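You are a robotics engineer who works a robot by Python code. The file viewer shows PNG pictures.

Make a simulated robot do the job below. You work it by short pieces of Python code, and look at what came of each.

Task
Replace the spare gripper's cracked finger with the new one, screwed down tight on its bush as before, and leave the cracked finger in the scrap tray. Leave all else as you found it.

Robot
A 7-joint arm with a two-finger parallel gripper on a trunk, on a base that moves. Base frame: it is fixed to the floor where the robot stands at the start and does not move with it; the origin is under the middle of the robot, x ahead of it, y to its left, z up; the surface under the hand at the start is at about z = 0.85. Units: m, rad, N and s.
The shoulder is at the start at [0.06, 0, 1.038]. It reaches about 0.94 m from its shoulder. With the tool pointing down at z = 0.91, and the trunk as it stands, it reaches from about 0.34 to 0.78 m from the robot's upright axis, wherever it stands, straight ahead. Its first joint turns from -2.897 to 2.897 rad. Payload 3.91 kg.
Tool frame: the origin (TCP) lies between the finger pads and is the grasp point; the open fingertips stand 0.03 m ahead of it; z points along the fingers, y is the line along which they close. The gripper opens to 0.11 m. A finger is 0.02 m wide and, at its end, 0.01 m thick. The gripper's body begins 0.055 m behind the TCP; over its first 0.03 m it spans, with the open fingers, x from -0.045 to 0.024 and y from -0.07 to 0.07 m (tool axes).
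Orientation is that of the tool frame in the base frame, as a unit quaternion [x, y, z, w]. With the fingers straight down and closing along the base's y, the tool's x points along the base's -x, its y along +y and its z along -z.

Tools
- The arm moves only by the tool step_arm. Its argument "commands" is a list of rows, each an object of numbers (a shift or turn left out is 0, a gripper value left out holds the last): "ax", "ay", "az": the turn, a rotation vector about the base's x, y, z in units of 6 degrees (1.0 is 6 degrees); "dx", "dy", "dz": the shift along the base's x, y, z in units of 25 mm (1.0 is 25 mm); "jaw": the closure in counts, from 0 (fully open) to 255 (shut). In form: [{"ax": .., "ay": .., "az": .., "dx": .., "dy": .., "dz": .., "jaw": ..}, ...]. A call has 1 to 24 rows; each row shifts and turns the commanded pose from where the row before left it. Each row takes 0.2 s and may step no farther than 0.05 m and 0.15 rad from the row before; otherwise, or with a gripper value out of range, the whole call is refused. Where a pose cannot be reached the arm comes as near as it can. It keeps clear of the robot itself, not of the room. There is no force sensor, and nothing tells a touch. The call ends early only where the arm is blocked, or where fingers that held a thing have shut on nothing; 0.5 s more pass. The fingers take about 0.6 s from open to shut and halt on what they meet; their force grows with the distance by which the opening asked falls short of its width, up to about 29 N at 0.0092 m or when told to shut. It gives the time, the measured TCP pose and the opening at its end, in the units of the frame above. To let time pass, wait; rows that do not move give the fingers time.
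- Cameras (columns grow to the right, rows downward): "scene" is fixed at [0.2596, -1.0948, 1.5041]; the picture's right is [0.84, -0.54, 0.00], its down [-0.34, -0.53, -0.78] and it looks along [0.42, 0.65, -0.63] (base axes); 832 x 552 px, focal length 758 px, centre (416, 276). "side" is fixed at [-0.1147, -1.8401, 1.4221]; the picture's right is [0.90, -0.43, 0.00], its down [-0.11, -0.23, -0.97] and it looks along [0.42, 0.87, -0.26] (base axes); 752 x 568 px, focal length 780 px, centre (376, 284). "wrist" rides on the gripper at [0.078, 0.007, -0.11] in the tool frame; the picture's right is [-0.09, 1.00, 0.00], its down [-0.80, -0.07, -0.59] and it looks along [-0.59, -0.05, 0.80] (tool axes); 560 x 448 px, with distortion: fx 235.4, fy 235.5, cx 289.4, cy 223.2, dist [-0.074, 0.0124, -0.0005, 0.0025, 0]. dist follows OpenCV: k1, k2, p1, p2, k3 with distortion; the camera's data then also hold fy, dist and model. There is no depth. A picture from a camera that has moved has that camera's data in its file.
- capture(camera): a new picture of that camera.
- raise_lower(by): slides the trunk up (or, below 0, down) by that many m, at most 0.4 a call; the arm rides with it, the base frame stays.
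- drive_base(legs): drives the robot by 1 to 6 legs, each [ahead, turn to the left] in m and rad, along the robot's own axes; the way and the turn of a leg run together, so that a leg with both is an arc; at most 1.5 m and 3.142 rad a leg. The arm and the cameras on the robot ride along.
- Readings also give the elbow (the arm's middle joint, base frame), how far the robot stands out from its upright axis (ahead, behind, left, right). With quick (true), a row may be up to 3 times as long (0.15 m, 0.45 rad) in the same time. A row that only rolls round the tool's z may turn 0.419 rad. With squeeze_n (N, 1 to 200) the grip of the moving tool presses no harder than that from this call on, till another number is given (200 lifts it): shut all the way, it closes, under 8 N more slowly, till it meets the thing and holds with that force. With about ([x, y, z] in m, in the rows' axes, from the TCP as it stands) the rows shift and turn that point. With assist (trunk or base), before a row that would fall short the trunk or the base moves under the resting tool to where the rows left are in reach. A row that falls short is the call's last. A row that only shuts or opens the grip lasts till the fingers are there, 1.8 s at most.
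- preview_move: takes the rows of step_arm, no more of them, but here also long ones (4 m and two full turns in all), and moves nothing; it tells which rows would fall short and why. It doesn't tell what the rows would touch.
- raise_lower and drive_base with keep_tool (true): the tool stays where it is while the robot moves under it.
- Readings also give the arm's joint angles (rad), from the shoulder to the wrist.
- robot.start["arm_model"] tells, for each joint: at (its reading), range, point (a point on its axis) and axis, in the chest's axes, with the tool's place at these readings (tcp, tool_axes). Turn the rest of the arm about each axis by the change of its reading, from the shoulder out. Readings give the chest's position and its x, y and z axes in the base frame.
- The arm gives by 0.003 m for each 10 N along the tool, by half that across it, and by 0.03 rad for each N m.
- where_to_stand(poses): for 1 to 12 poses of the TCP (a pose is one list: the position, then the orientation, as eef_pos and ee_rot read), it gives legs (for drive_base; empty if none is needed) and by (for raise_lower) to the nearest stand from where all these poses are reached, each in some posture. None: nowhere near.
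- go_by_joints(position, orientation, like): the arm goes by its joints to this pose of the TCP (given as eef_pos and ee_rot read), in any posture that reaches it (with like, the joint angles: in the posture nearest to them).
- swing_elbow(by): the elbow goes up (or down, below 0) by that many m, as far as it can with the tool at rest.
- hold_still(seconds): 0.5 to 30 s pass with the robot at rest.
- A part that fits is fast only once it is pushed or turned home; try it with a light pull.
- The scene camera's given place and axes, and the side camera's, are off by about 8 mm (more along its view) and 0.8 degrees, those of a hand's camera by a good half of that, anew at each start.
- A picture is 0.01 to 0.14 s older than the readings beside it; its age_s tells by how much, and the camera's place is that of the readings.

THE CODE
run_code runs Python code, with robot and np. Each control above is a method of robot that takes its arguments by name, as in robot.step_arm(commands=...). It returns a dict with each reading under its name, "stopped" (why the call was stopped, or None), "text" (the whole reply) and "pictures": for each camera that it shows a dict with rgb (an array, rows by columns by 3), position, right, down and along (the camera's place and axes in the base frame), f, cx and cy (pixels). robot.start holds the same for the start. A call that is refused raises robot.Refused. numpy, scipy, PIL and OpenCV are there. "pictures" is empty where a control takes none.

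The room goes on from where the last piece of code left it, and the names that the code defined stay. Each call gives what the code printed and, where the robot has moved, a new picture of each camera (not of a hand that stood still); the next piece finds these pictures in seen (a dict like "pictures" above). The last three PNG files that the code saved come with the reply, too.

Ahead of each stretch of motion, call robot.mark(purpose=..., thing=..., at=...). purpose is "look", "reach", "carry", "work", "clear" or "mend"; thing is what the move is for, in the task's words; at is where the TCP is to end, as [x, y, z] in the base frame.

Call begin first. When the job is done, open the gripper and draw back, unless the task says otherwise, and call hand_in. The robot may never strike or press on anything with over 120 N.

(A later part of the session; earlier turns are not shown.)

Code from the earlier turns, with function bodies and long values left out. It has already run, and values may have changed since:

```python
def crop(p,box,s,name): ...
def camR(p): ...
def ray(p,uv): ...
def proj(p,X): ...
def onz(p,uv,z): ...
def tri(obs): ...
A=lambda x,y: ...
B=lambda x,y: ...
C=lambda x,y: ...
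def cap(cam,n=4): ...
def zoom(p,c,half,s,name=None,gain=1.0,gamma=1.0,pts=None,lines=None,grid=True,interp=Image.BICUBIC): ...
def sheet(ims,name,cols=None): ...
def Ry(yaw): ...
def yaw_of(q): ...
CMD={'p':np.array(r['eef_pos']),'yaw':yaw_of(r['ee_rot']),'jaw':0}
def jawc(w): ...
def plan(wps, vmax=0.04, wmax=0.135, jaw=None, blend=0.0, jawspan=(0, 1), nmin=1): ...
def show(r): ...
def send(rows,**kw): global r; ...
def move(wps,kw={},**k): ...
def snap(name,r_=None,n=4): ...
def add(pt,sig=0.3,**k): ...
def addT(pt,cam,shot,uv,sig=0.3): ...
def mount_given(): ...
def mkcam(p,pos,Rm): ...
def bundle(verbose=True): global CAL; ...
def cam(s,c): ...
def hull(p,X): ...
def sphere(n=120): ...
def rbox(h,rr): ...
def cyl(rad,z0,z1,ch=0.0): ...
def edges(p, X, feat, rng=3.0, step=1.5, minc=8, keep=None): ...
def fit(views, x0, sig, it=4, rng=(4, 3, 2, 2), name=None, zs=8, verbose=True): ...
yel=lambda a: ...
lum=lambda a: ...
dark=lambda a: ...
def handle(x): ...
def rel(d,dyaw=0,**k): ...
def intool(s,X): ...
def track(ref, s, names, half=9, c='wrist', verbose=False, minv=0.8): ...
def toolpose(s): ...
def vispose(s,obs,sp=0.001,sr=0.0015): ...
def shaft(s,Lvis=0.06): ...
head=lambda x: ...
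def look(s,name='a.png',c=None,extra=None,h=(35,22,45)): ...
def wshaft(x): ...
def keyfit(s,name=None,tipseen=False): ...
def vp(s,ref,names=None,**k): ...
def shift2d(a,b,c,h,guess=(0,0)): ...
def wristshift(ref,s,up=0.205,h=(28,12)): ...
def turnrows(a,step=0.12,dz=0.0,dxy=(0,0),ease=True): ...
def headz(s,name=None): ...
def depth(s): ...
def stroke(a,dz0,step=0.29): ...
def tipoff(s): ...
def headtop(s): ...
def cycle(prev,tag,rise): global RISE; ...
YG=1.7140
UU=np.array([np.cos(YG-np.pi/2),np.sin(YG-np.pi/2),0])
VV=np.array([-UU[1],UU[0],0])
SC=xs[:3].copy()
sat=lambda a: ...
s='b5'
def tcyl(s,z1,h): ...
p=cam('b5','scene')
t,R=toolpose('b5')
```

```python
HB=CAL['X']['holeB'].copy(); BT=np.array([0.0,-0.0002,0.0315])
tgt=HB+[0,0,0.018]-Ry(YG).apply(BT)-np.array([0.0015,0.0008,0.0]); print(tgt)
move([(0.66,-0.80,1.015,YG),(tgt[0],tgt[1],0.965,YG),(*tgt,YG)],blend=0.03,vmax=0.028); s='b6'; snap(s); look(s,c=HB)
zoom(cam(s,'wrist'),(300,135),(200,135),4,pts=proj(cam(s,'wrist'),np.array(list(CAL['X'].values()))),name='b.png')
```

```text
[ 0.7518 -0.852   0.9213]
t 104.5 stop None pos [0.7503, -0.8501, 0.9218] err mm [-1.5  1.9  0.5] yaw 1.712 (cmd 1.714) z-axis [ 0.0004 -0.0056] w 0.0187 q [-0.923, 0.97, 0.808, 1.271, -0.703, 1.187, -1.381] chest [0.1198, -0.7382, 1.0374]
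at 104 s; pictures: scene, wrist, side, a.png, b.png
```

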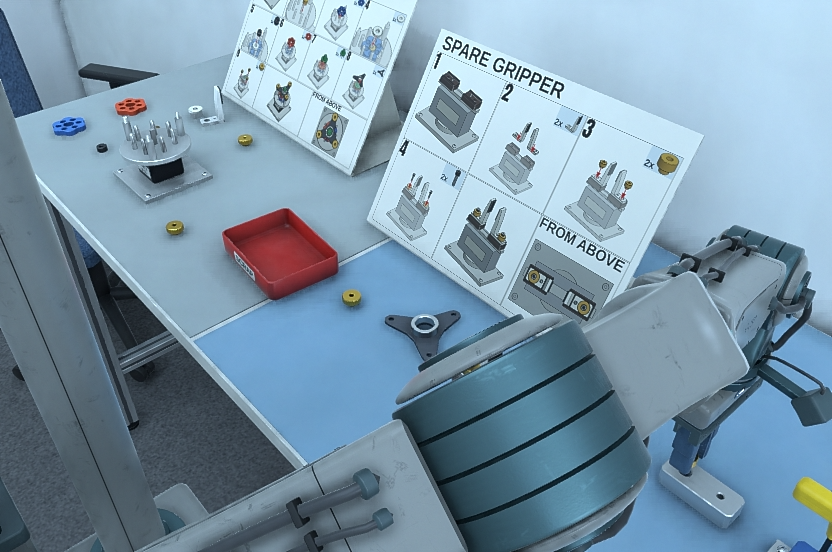

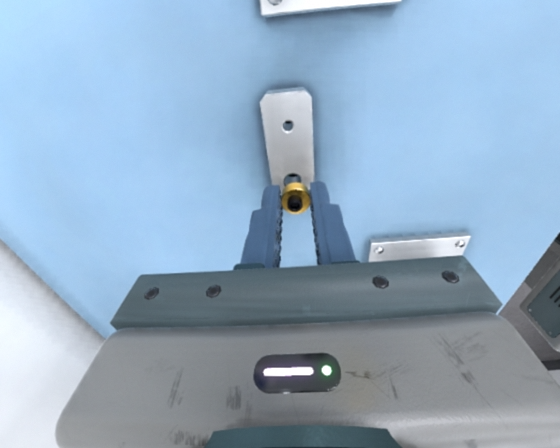

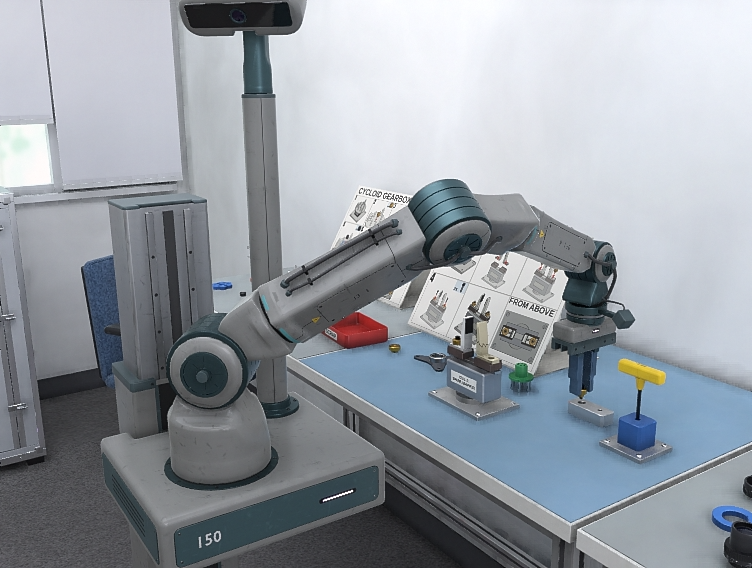

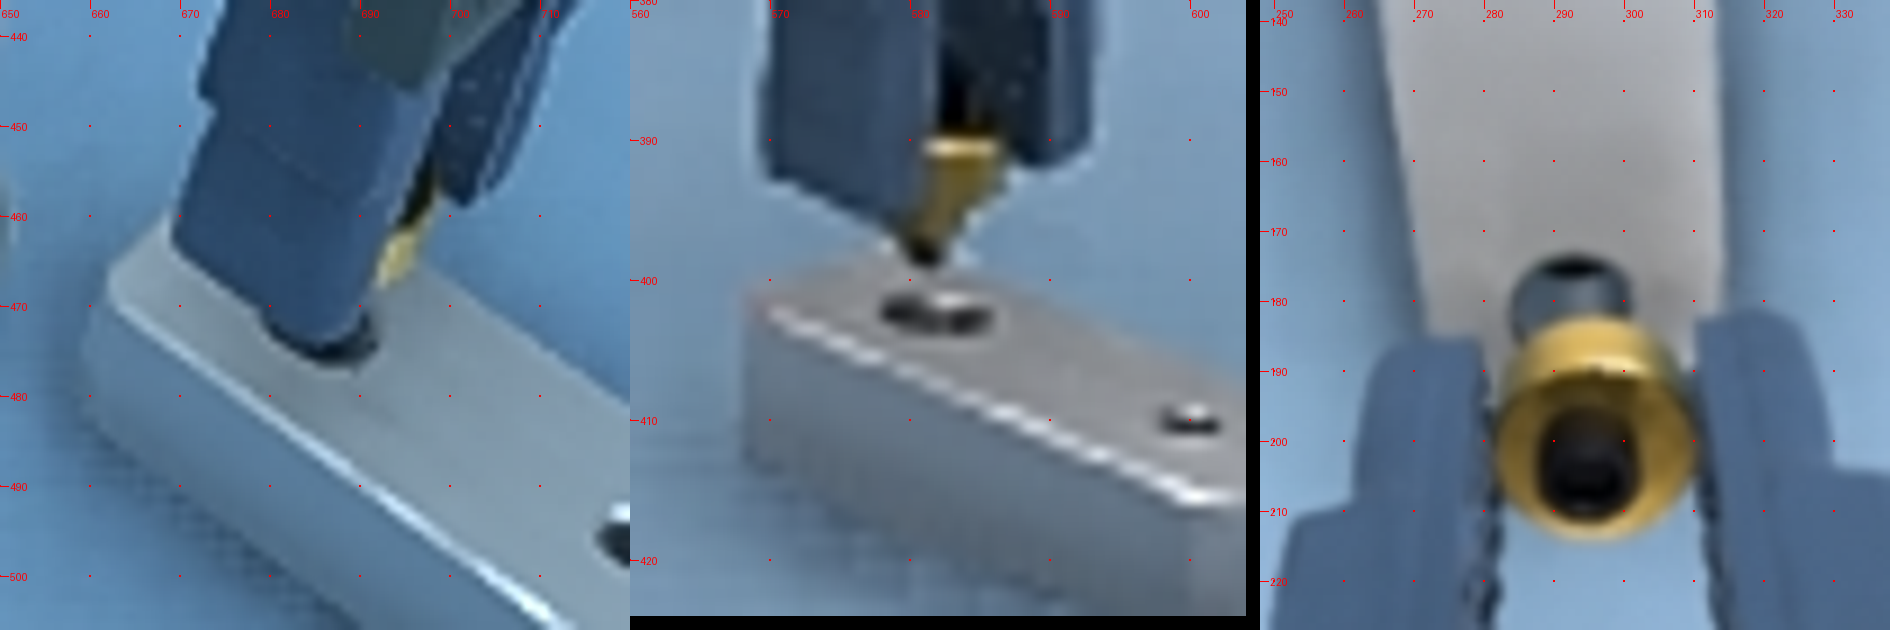

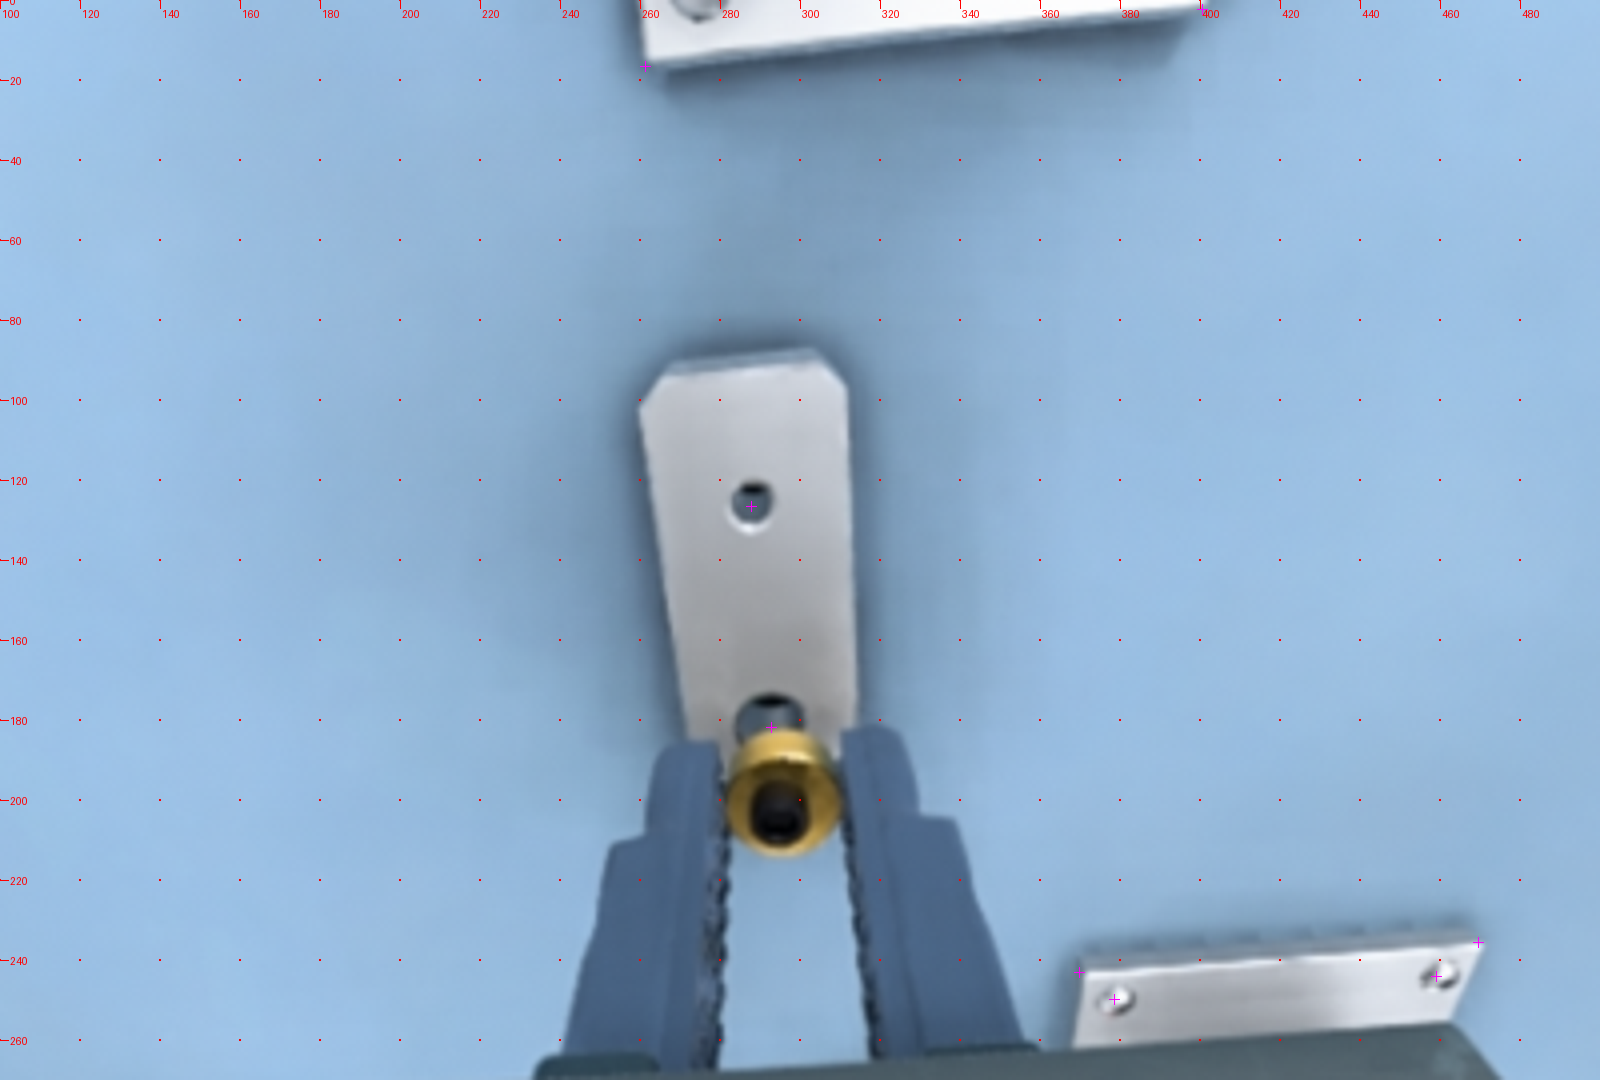

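```python
vispose('b6',{'holeS':(287.8,126.6),'holeB':(292.6,182.6),'k4':(261.0,16.4),'b3':(378.8,249.6),'b2':(460.2,243.8),'c3':(370.6,243.0),'c2':(470.8,235.8)})
def boff(s,T): t,R=toolpose(s); return t+R@BT-T
o=boff('b6',HB); print(o*1000)
rel([-0.85*o[0],-0.85*o[1],-0.0095],nmin=2); s='b7'; snap(s,n=2); vp(s,'b6',['holeS','k4','b3','b2','c3','c2']); o=boff(s,HB); print(o*1000)
```

```text
vis b6 7 pts corr [ 0.   0.1 -0.5  0.8 -1.  -3.1] pos [ 0.7518 -0.8502  0.9215] minus cmd [0.1 1.8 0.2] zax [ 0.0005 -0.005 ] cost 13.3
[-1.3978  0.8888 18.1875]
t 105.3 stop None pos [0.7536, -0.8519, 0.9118] err mm [ 0.7  0.9 -0. ] yaw 1.712 (cmd 1.714) z-axis [ 0.0004 -0.0056] w 0.0187 q [-0.929, 0.988, 0.799, 1.265, -0.712, 1.175, -1.381] chest [0.1198, -0.7382, 1.0374]
vis b7 4 pts corr [-1.   0.2 -0.  -1.1 -1.5 -4.4] pos [ 0.7543 -0.8517  0.9116] minus cmd [ 1.3  1.  -0.2] zax [ 0.0011 -0.0063] cost 6.2
[ 1.0486 -0.7084  8.3042]
at 105 s; pictures: scene, wrist, side
```

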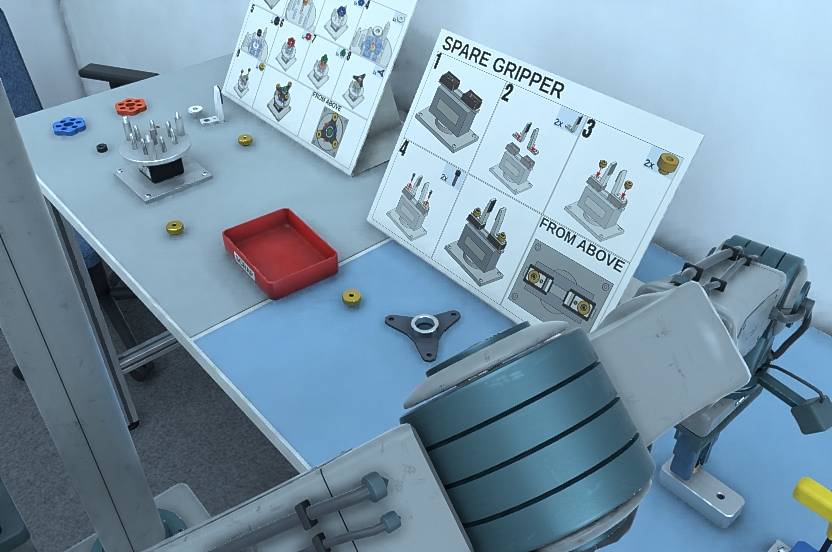

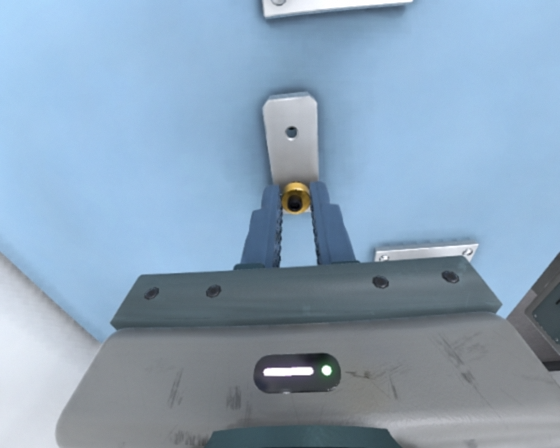

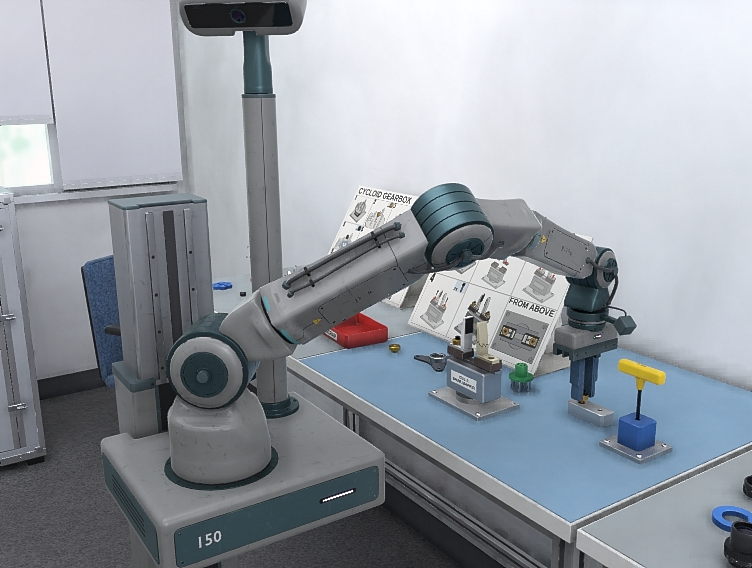

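```python
rel([-0.0006,0.0004,-0.0081],nmin=3); s='b8'; snap(s); vp(s,'b6',['holeS','k4','b3','b2','c3','c2']); o=boff(s,HB); print(o*1000); look(s,c=HB)
```

```text
t 106.2 stop None pos [0.7527, -0.851, 0.903] err mm [ 0.4  1.4 -0.7] yaw 1.712 (cmd 1.714) z-axis [ 0.0004 -0.0056] w 0.0187 q [-0.93, 0.991, 0.794, 1.278, -0.717, 1.159, -1.374] chest [0.1198, -0.7382, 1.0374]
vis b8 2 pts corr [-0.8  0.3 -0.4  0.3  0.2 -2.4] pos [ 0.7529 -0.8504  0.9037] minus cmd [ 0.6  2.  -0.1] zax [-0.0003 -0.0053] cost 1.9
[-0.3232  0.7225  0.3385]
at 106 s; pictures: scene, wrist, side, a.png
```

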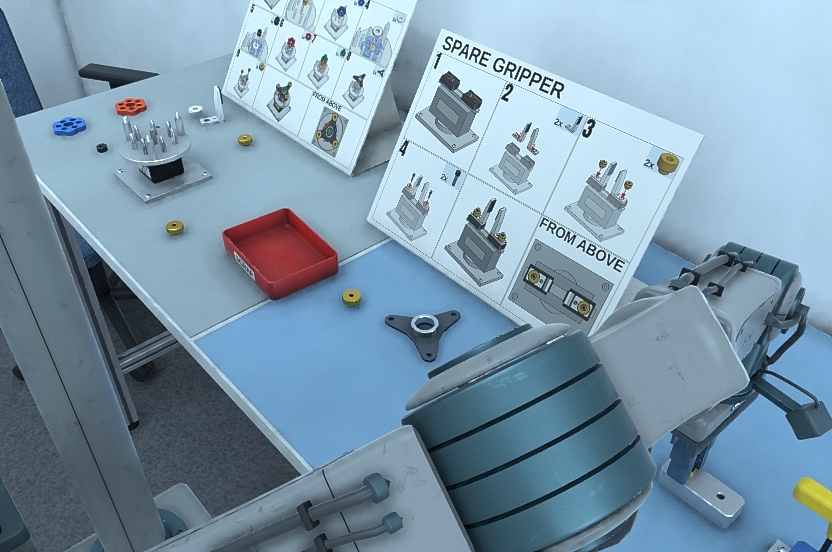

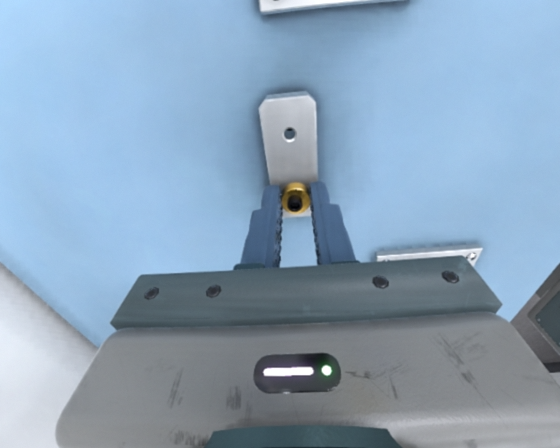

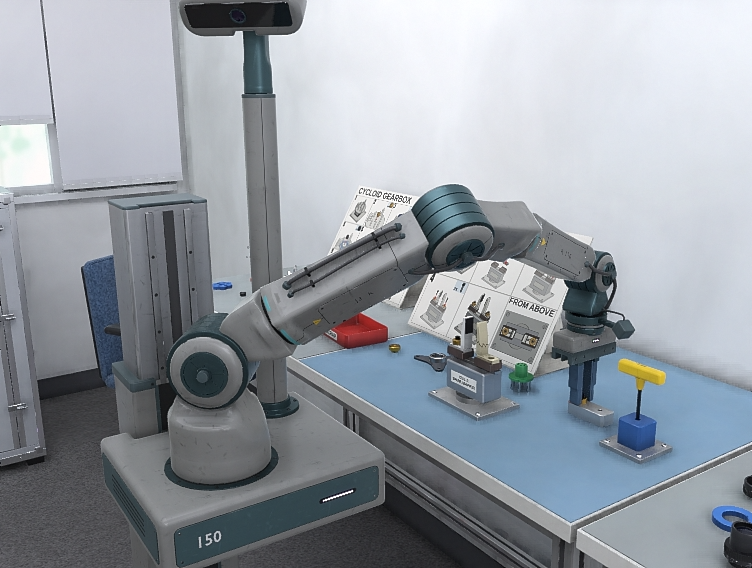

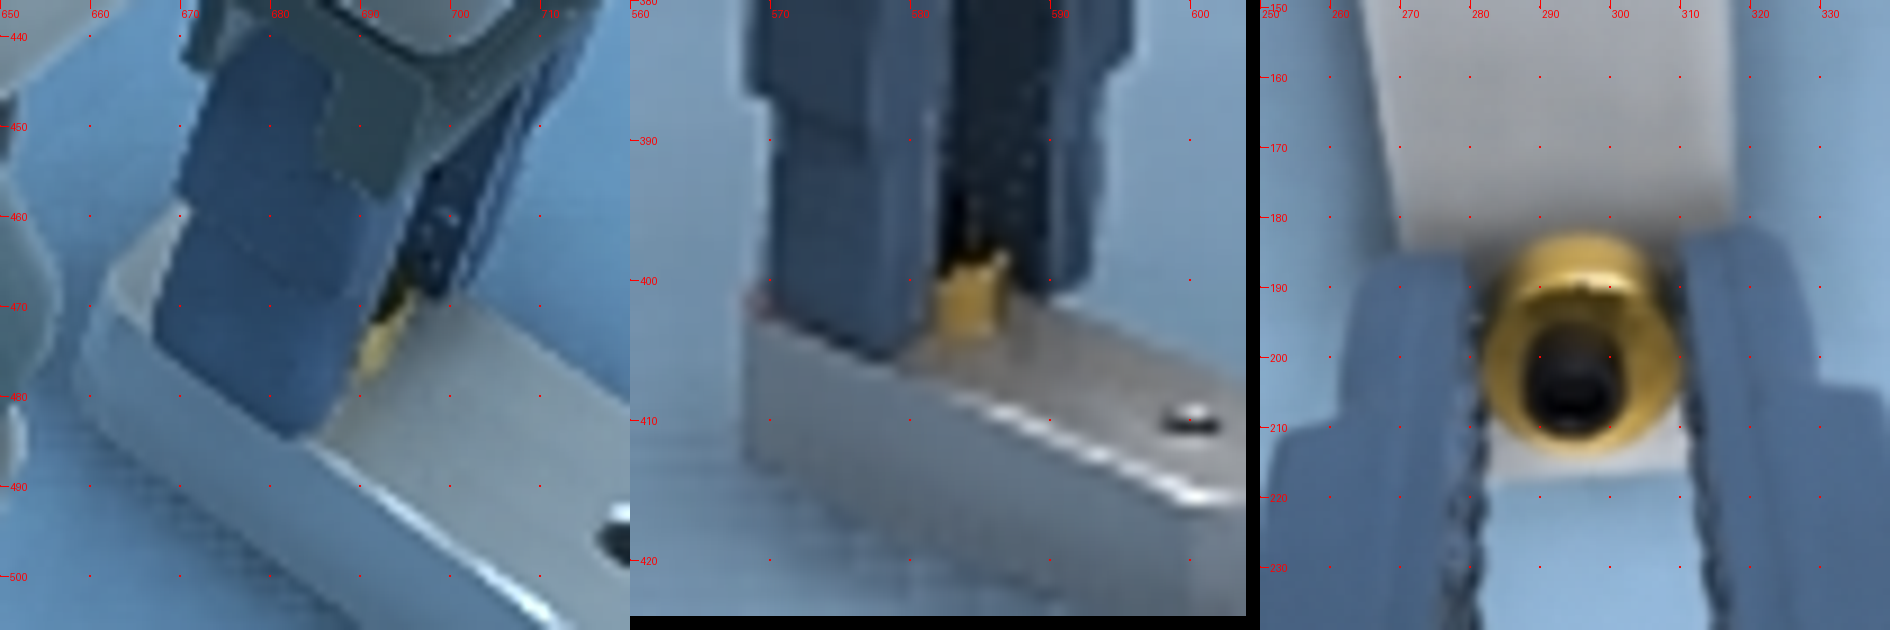

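```python
robot.mark(purpose='clear',thing='bush with its screw',at=[0.753,-0.851,0.935])
send([{'jaw':jawc(0.04)}]); snap('b9'); BLOCKCMD={k:np.copy(v) for k,v in CMD.items()}
FG=np.array([*SC[:2],0.9975])+0.0270*VV; print(FG)
robot.mark(purpose='reach',thing='cracked finger',at=[float(v) for v in np.round(FG,4)])
p=CMD['p'].copy(); off=np.array([0.0012,0.0012,0])
move([(p[0],p[1],0.955,YG),(*(FG-off-0.055*VV+[0,0,0.025]),YG),(*(FG-off+[0,0,0.012]),YG)],blend=0.025,vmax=0.028); s='f1'; snap(s); vp(s,'b1'); print(intool(s,FG)); look(s,c=FG-[0,0,0.03])
zoom(cam(s,'wrist'),(295,200),70,8,name='b.png')
```

```text
t 106.8 stop None pos [0.7531, -0.8508, 0.9027] err mm [ 0.8  1.6 -1. ] yaw 1.712 (cmd 1.714) z-axis [-0.0024 -0.0058] w 0.0404 q [-0.93, 0.995, 0.794, 1.274, -0.716, 1.161, -1.375] chest [0.1198, -0.7382, 1.0374]
[ 0.6163 -0.7389  0.9975]
t 109.3 stop None pos [0.6145, -0.7397, 1.0103] err mm [-0.6  0.4  0.8] yaw 1.712 (cmd 1.714) z-axis [ 0.0004 -0.0056] w 0.0404 q [-0.836, 0.574, 0.99, 1.766, -0.541, 1.101, -1.138] chest [0.1197, -0.7383, 1.0377]
vis f1 3 pts corr [ 0.4 -0.   0.3 -0.2 -0.2 -0.3] pos [ 0.6154 -0.7392  1.0107] minus cmd [0.4 0.9 1.2] zax [-0.0005 -0.0068] cost 1.3
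[-0.0003 -0.0009  0.0132]
at 109 s; pictures: scene, wrist, side, a.png, b.png
```

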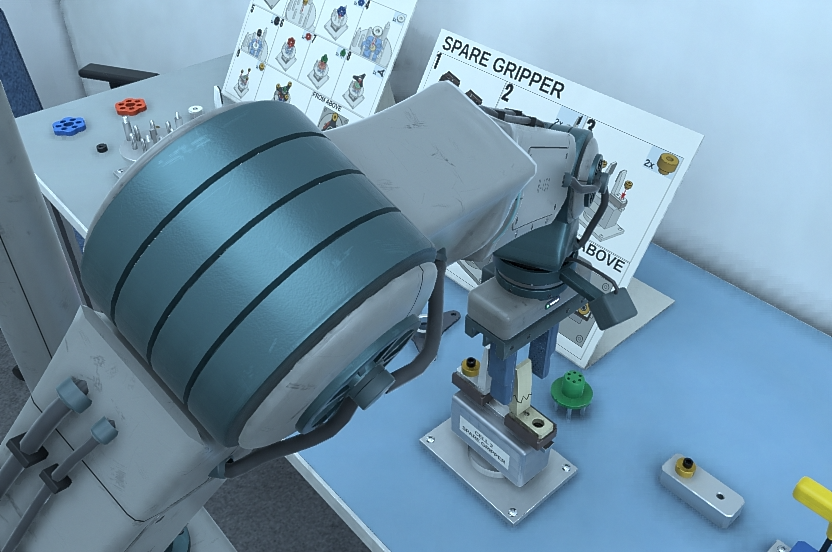

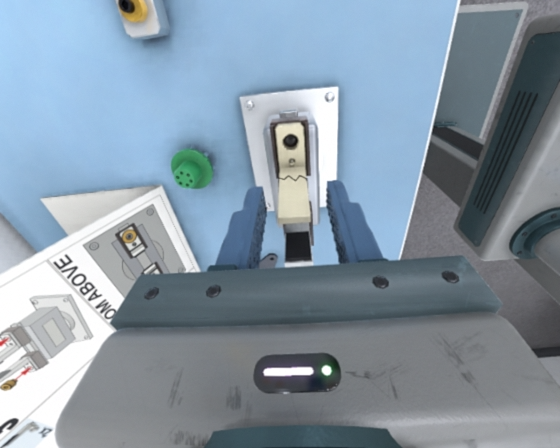

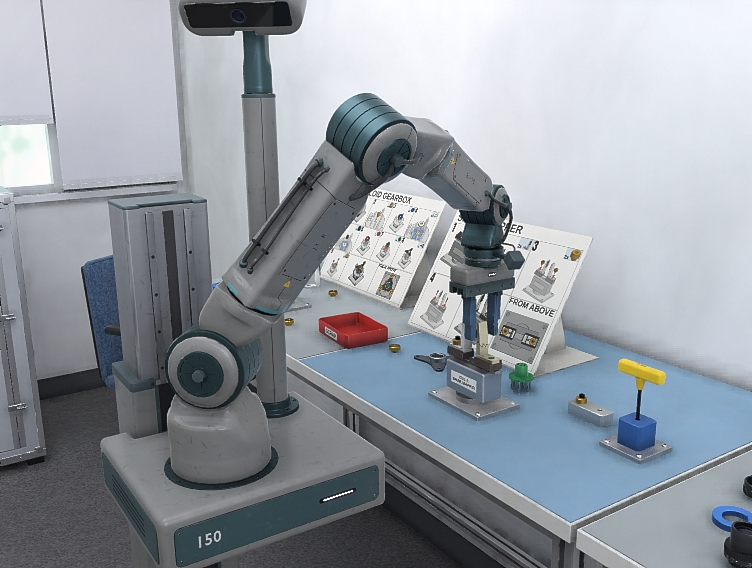

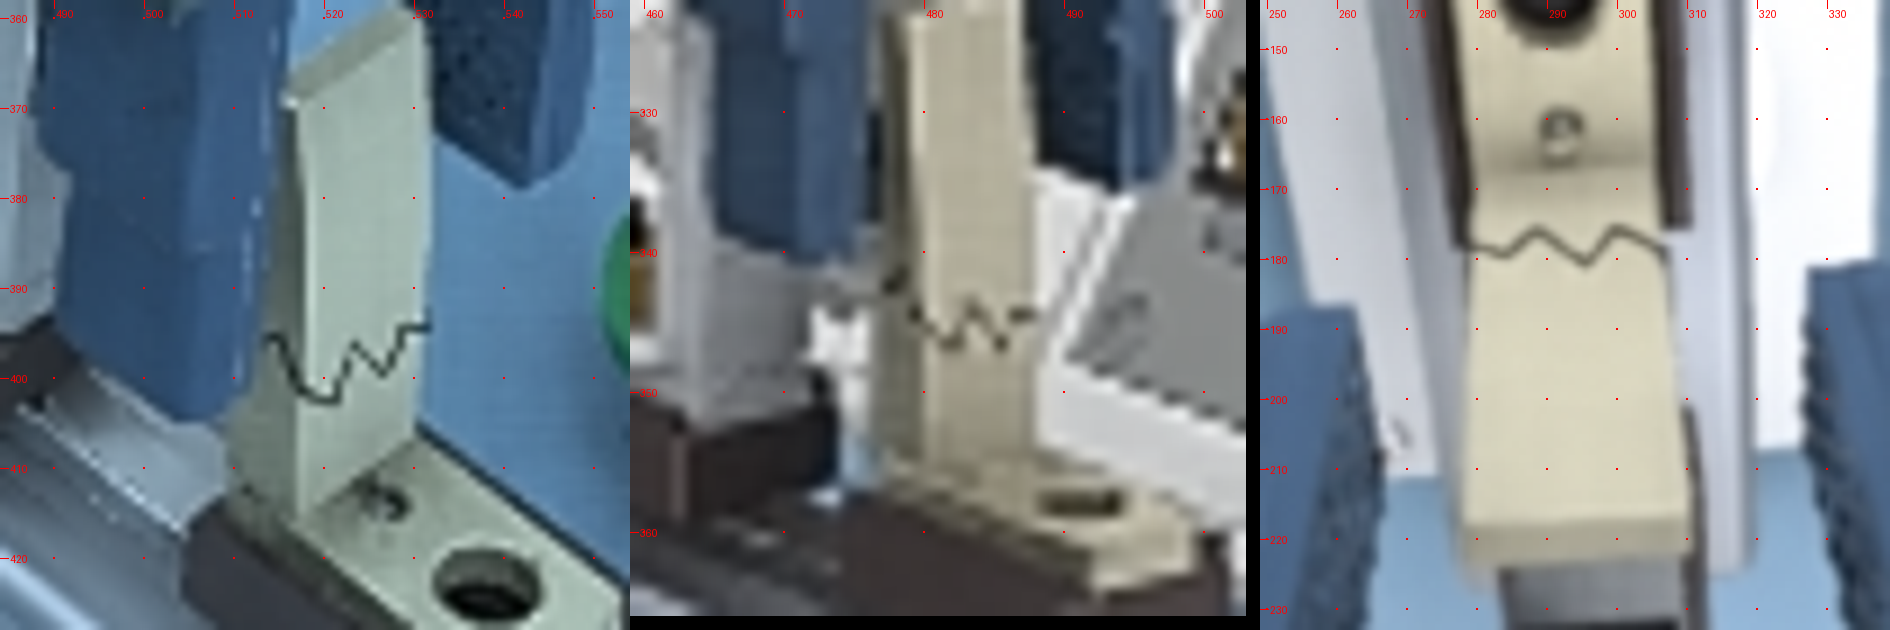

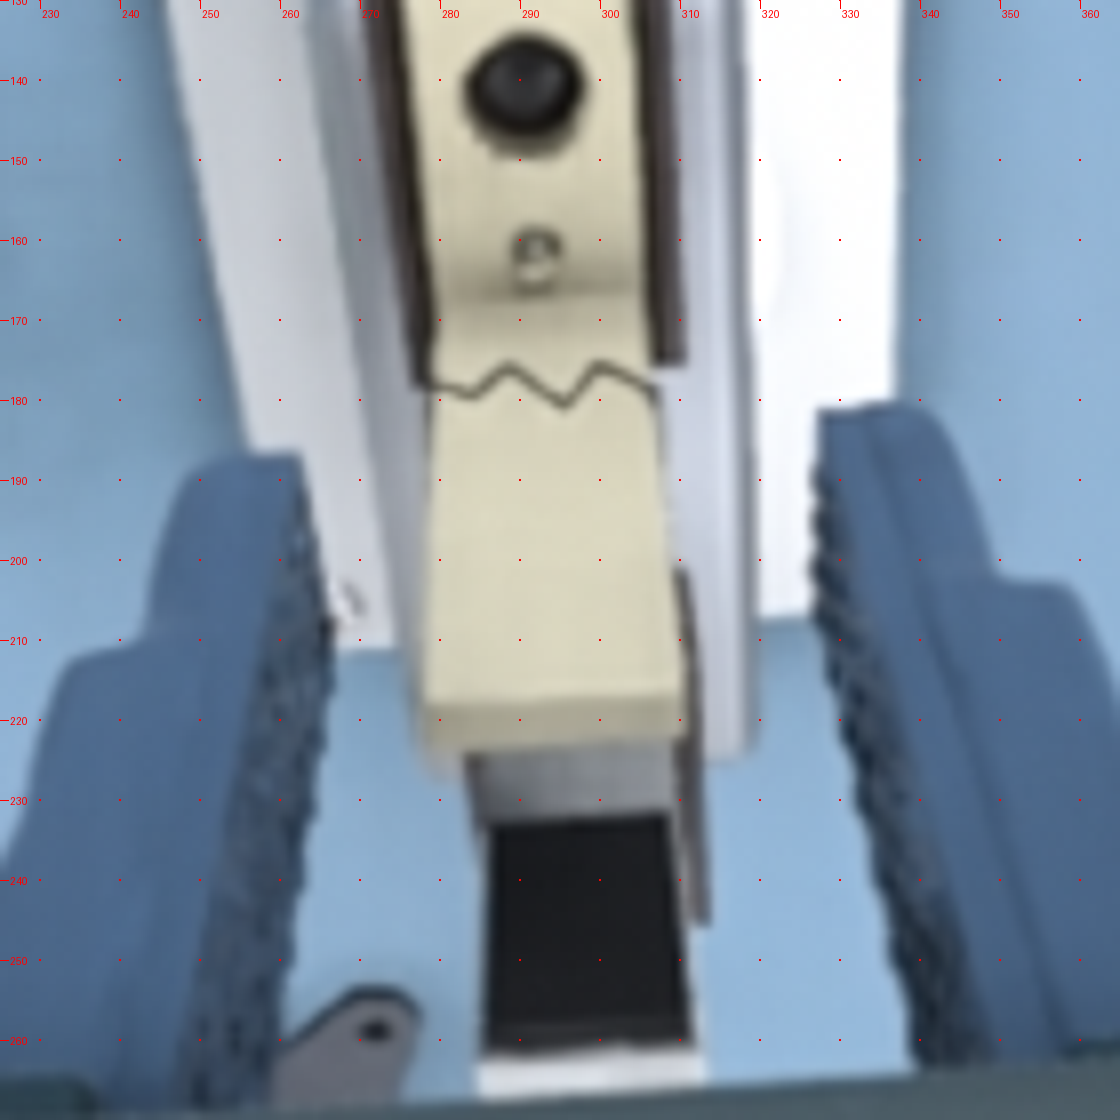

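```python
FG[2]=0.9935
rel(0.0007*UU+0.0003*VV+[0,0,-0.0168],vmax=0.012,jaw=jawc(0.03)); s='f2'; snap(s); vp(s,'b1'); print(intool(s,FG))
send([{'jaw':255}]); s='f3'; snap(s); vp(s,'b1'); print(intool(s,FG)); FCMD={k:np.copy(v) for k,v in CMD.items()}
robot.mark(purpose='carry',thing='cracked finger',at=[0.55,-0.27,0.905])
rel([0,0,0.012],vmax=0.004); s='f4'; snap(s); vp(s,'b1'); look(s,c=FG-[0,0,0.04]-0.015*VV)
sheet([zoom(cam(k,'wrist'),(295,185),65,5) for k in('f2','f3','f4')],'b.png')
```

```text
t 110.2 stop None pos [0.6168, -0.7371, 0.9921] err mm [ 1.1  2.6 -0.6] yaw 1.711 (cmd 1.714) z-axis [-0.0013 -0.0015] w 0.0303 q [-0.848, 0.597, 0.972, 1.785, -0.562, 1.065, -1.122] chest [0.1199, -0.7382, 1.0377]
vis f2 4 pts corr [-0.1  0.2  1.3 -0.2 -0.  -0.8] pos [ 0.6169 -0.738   0.9937] minus cmd [1.2 1.7 1. ] zax [-0.0013 -0.0025] cost 4.6
[0.0008 0.0008 0.0002]
t 110.8 stop None pos [0.6168, -0.7371, 0.9921] err mm [ 1.1  2.6 -0.6] yaw 1.711 (cmd 1.714) z-axis [-0.0013 -0.0015] w 0.0186 q [-0.85, 0.599, 0.972, 1.784, -0.562, 1.065, -1.122] chest [0.1197, -0.7382, 1.0377]
vis f3 4 pts corr [-0.1  0.1  1.3 -0.2 -0.1 -0.8] pos [ 0.6169 -0.738   0.9937] minus cmd [1.2 1.7 1. ] zax [-0.0012 -0.0026] cost 4.3
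[0.0008 0.0008 0.0002]
t 111.9 stop None pos [0.6153, -0.7394, 1.0045] err mm [-0.4  0.3 -0.2] yaw 1.711 (cmd 1.714) z-axis [-0.0013 -0.0015] w 0.0186 q [-0.841, 0.583, 0.984, 1.772, -0.546, 1.087, -1.133] chest [0.1197, -0.7382, 1.0377]
vis f4 4 pts corr [ 0.9  1.1  0.3  0.1 -0.6  0.5] pos [ 0.6164 -0.7382  1.0053] minus cmd [0.7 1.5 0.6] zax [ 0.0003 -0.002 ] cost 2.5
at 112 s; pictures: scene, wrist, side, a.png, b.png
```

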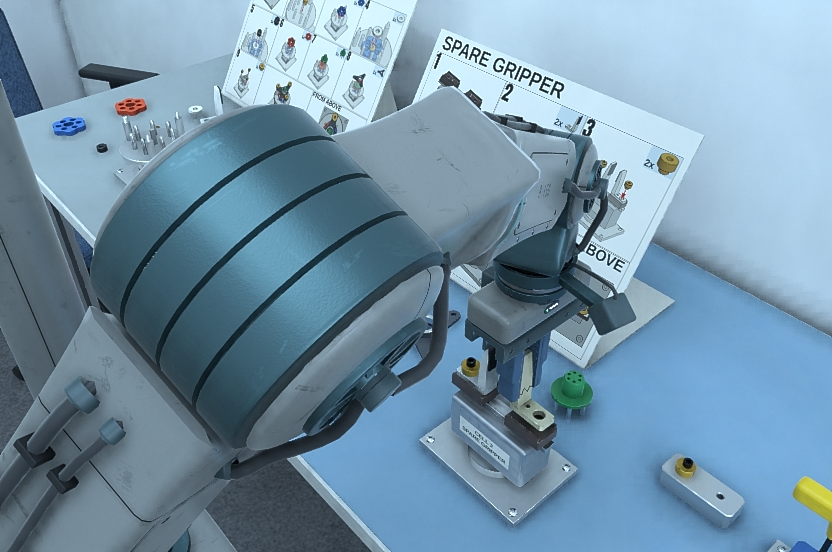

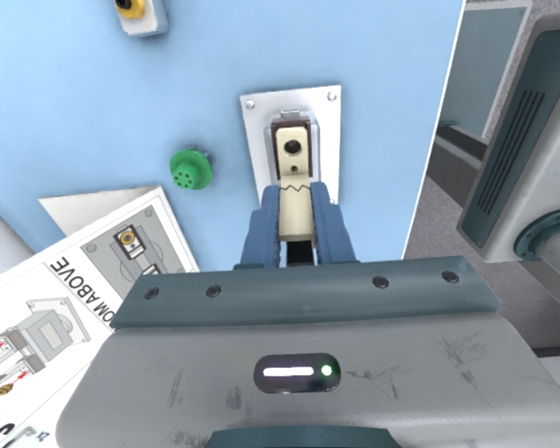

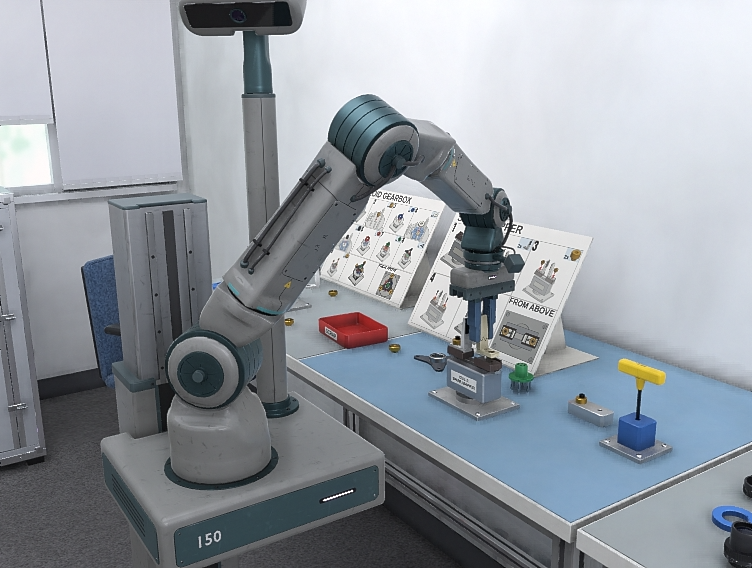

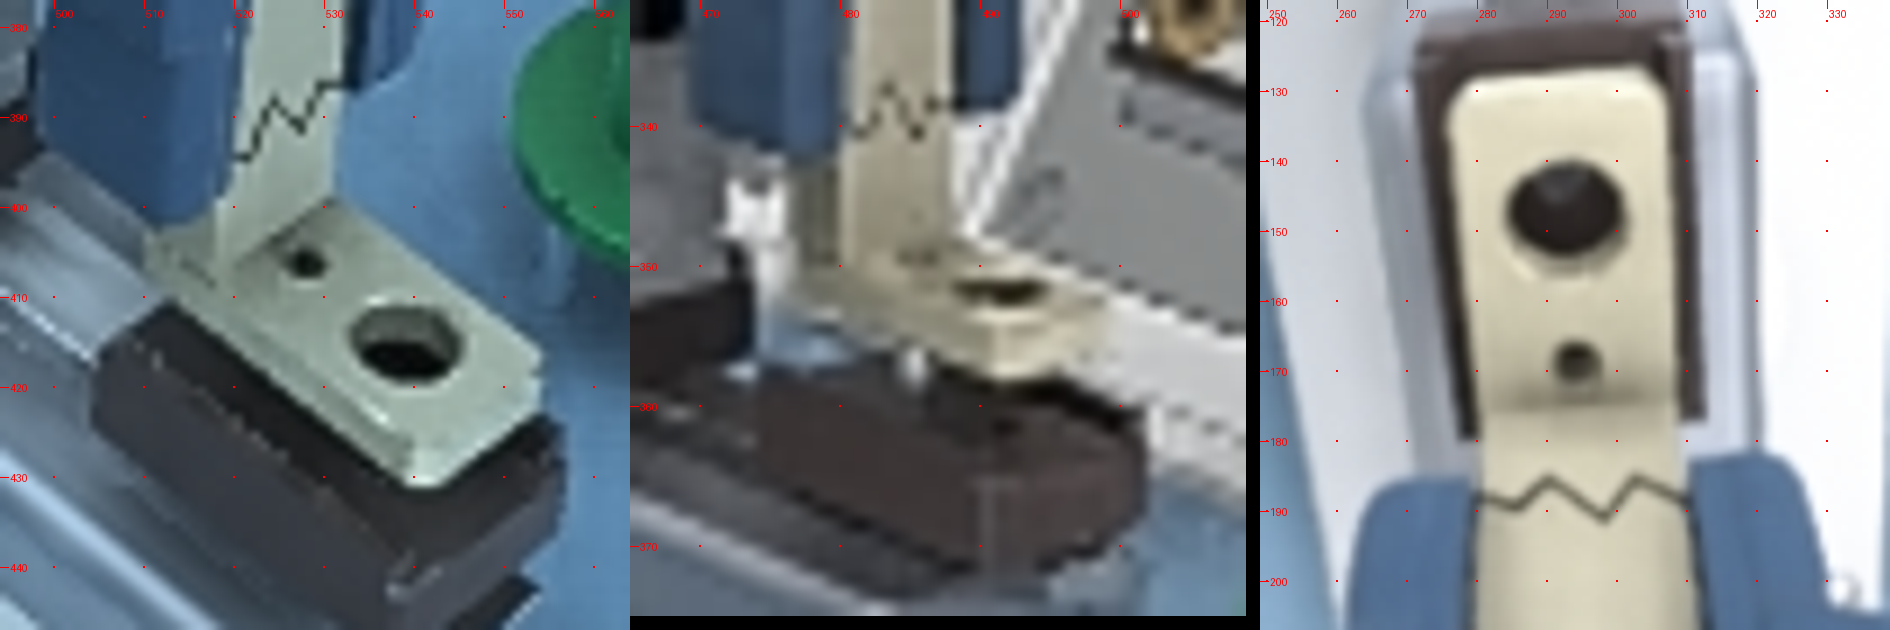

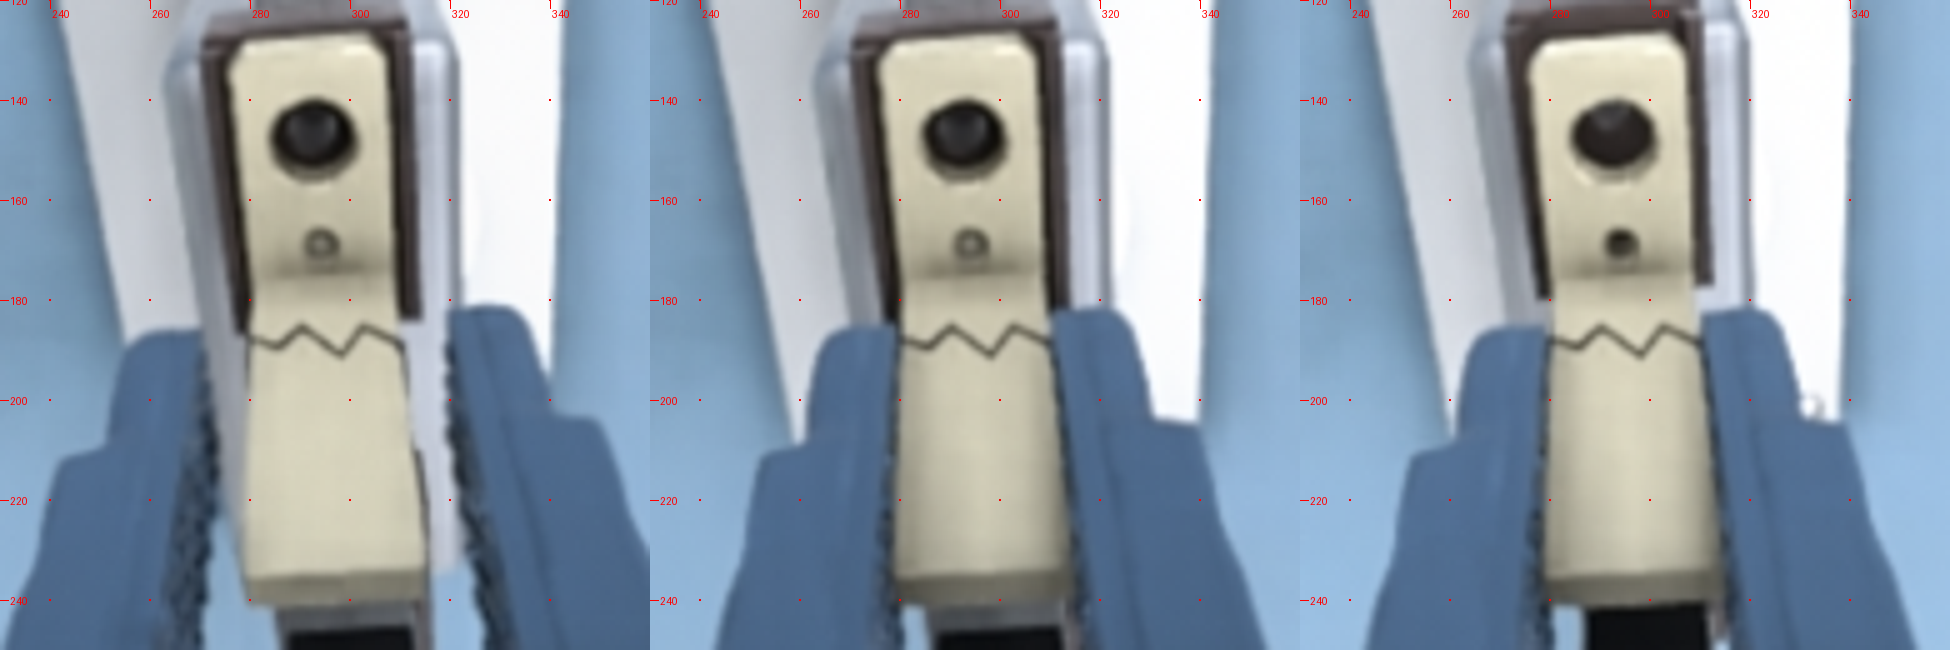

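```python
rel([0,0,0.075],vmax=0.03); s='f5'; snap(s); vp(s,'b1'); look(s,c=np.array([*FG[:2],0.945])-0.015*VV)
sheet([zoom(cam('start','scene'),(280,253),65,6),zoom(cam('driven','wrist'),(495,100),65,6)],'b.png')
zoom(cam('start','side'),(353,330),40,10,'c.png')
NF=np.array([0.662,0.180,0.903])
print(robot.where_to_stand(poses=[[*map(float,NF),*map(float,Ry(-0.1).as_quat())],[0.662,0.18,0.99,*map(float,Ry(-0.1).as_quat())]])['text'])
```

```text
t 113.3 stop None pos [0.6157, -0.7379, 1.0824] err mm [-0.   1.8  2.7] yaw 1.711 (cmd 1.714) z-axis [-0.0013 -0.0015] w 0.0186 q [-0.801, 0.501, 1.049, 1.651, -0.454, 1.257, -1.208] chest [0.1198, -0.7382, 1.0377]
vis f5 2 pts corr [ 0.4 -0.3  0.5 -0.2 -0.2 -0.3] pos [ 0.6166 -0.7382  1.0828] minus cmd [0.9 1.5 3.1] zax [-0.0006 -0.0016] cost 0.7
legs: [[0.0, -0.244], [-0.6185, 0.0], [0.0, 0.244]]
by: 0.1
at 113 s; pictures: scene, wrist, side, a.png, b.png, c.png
```

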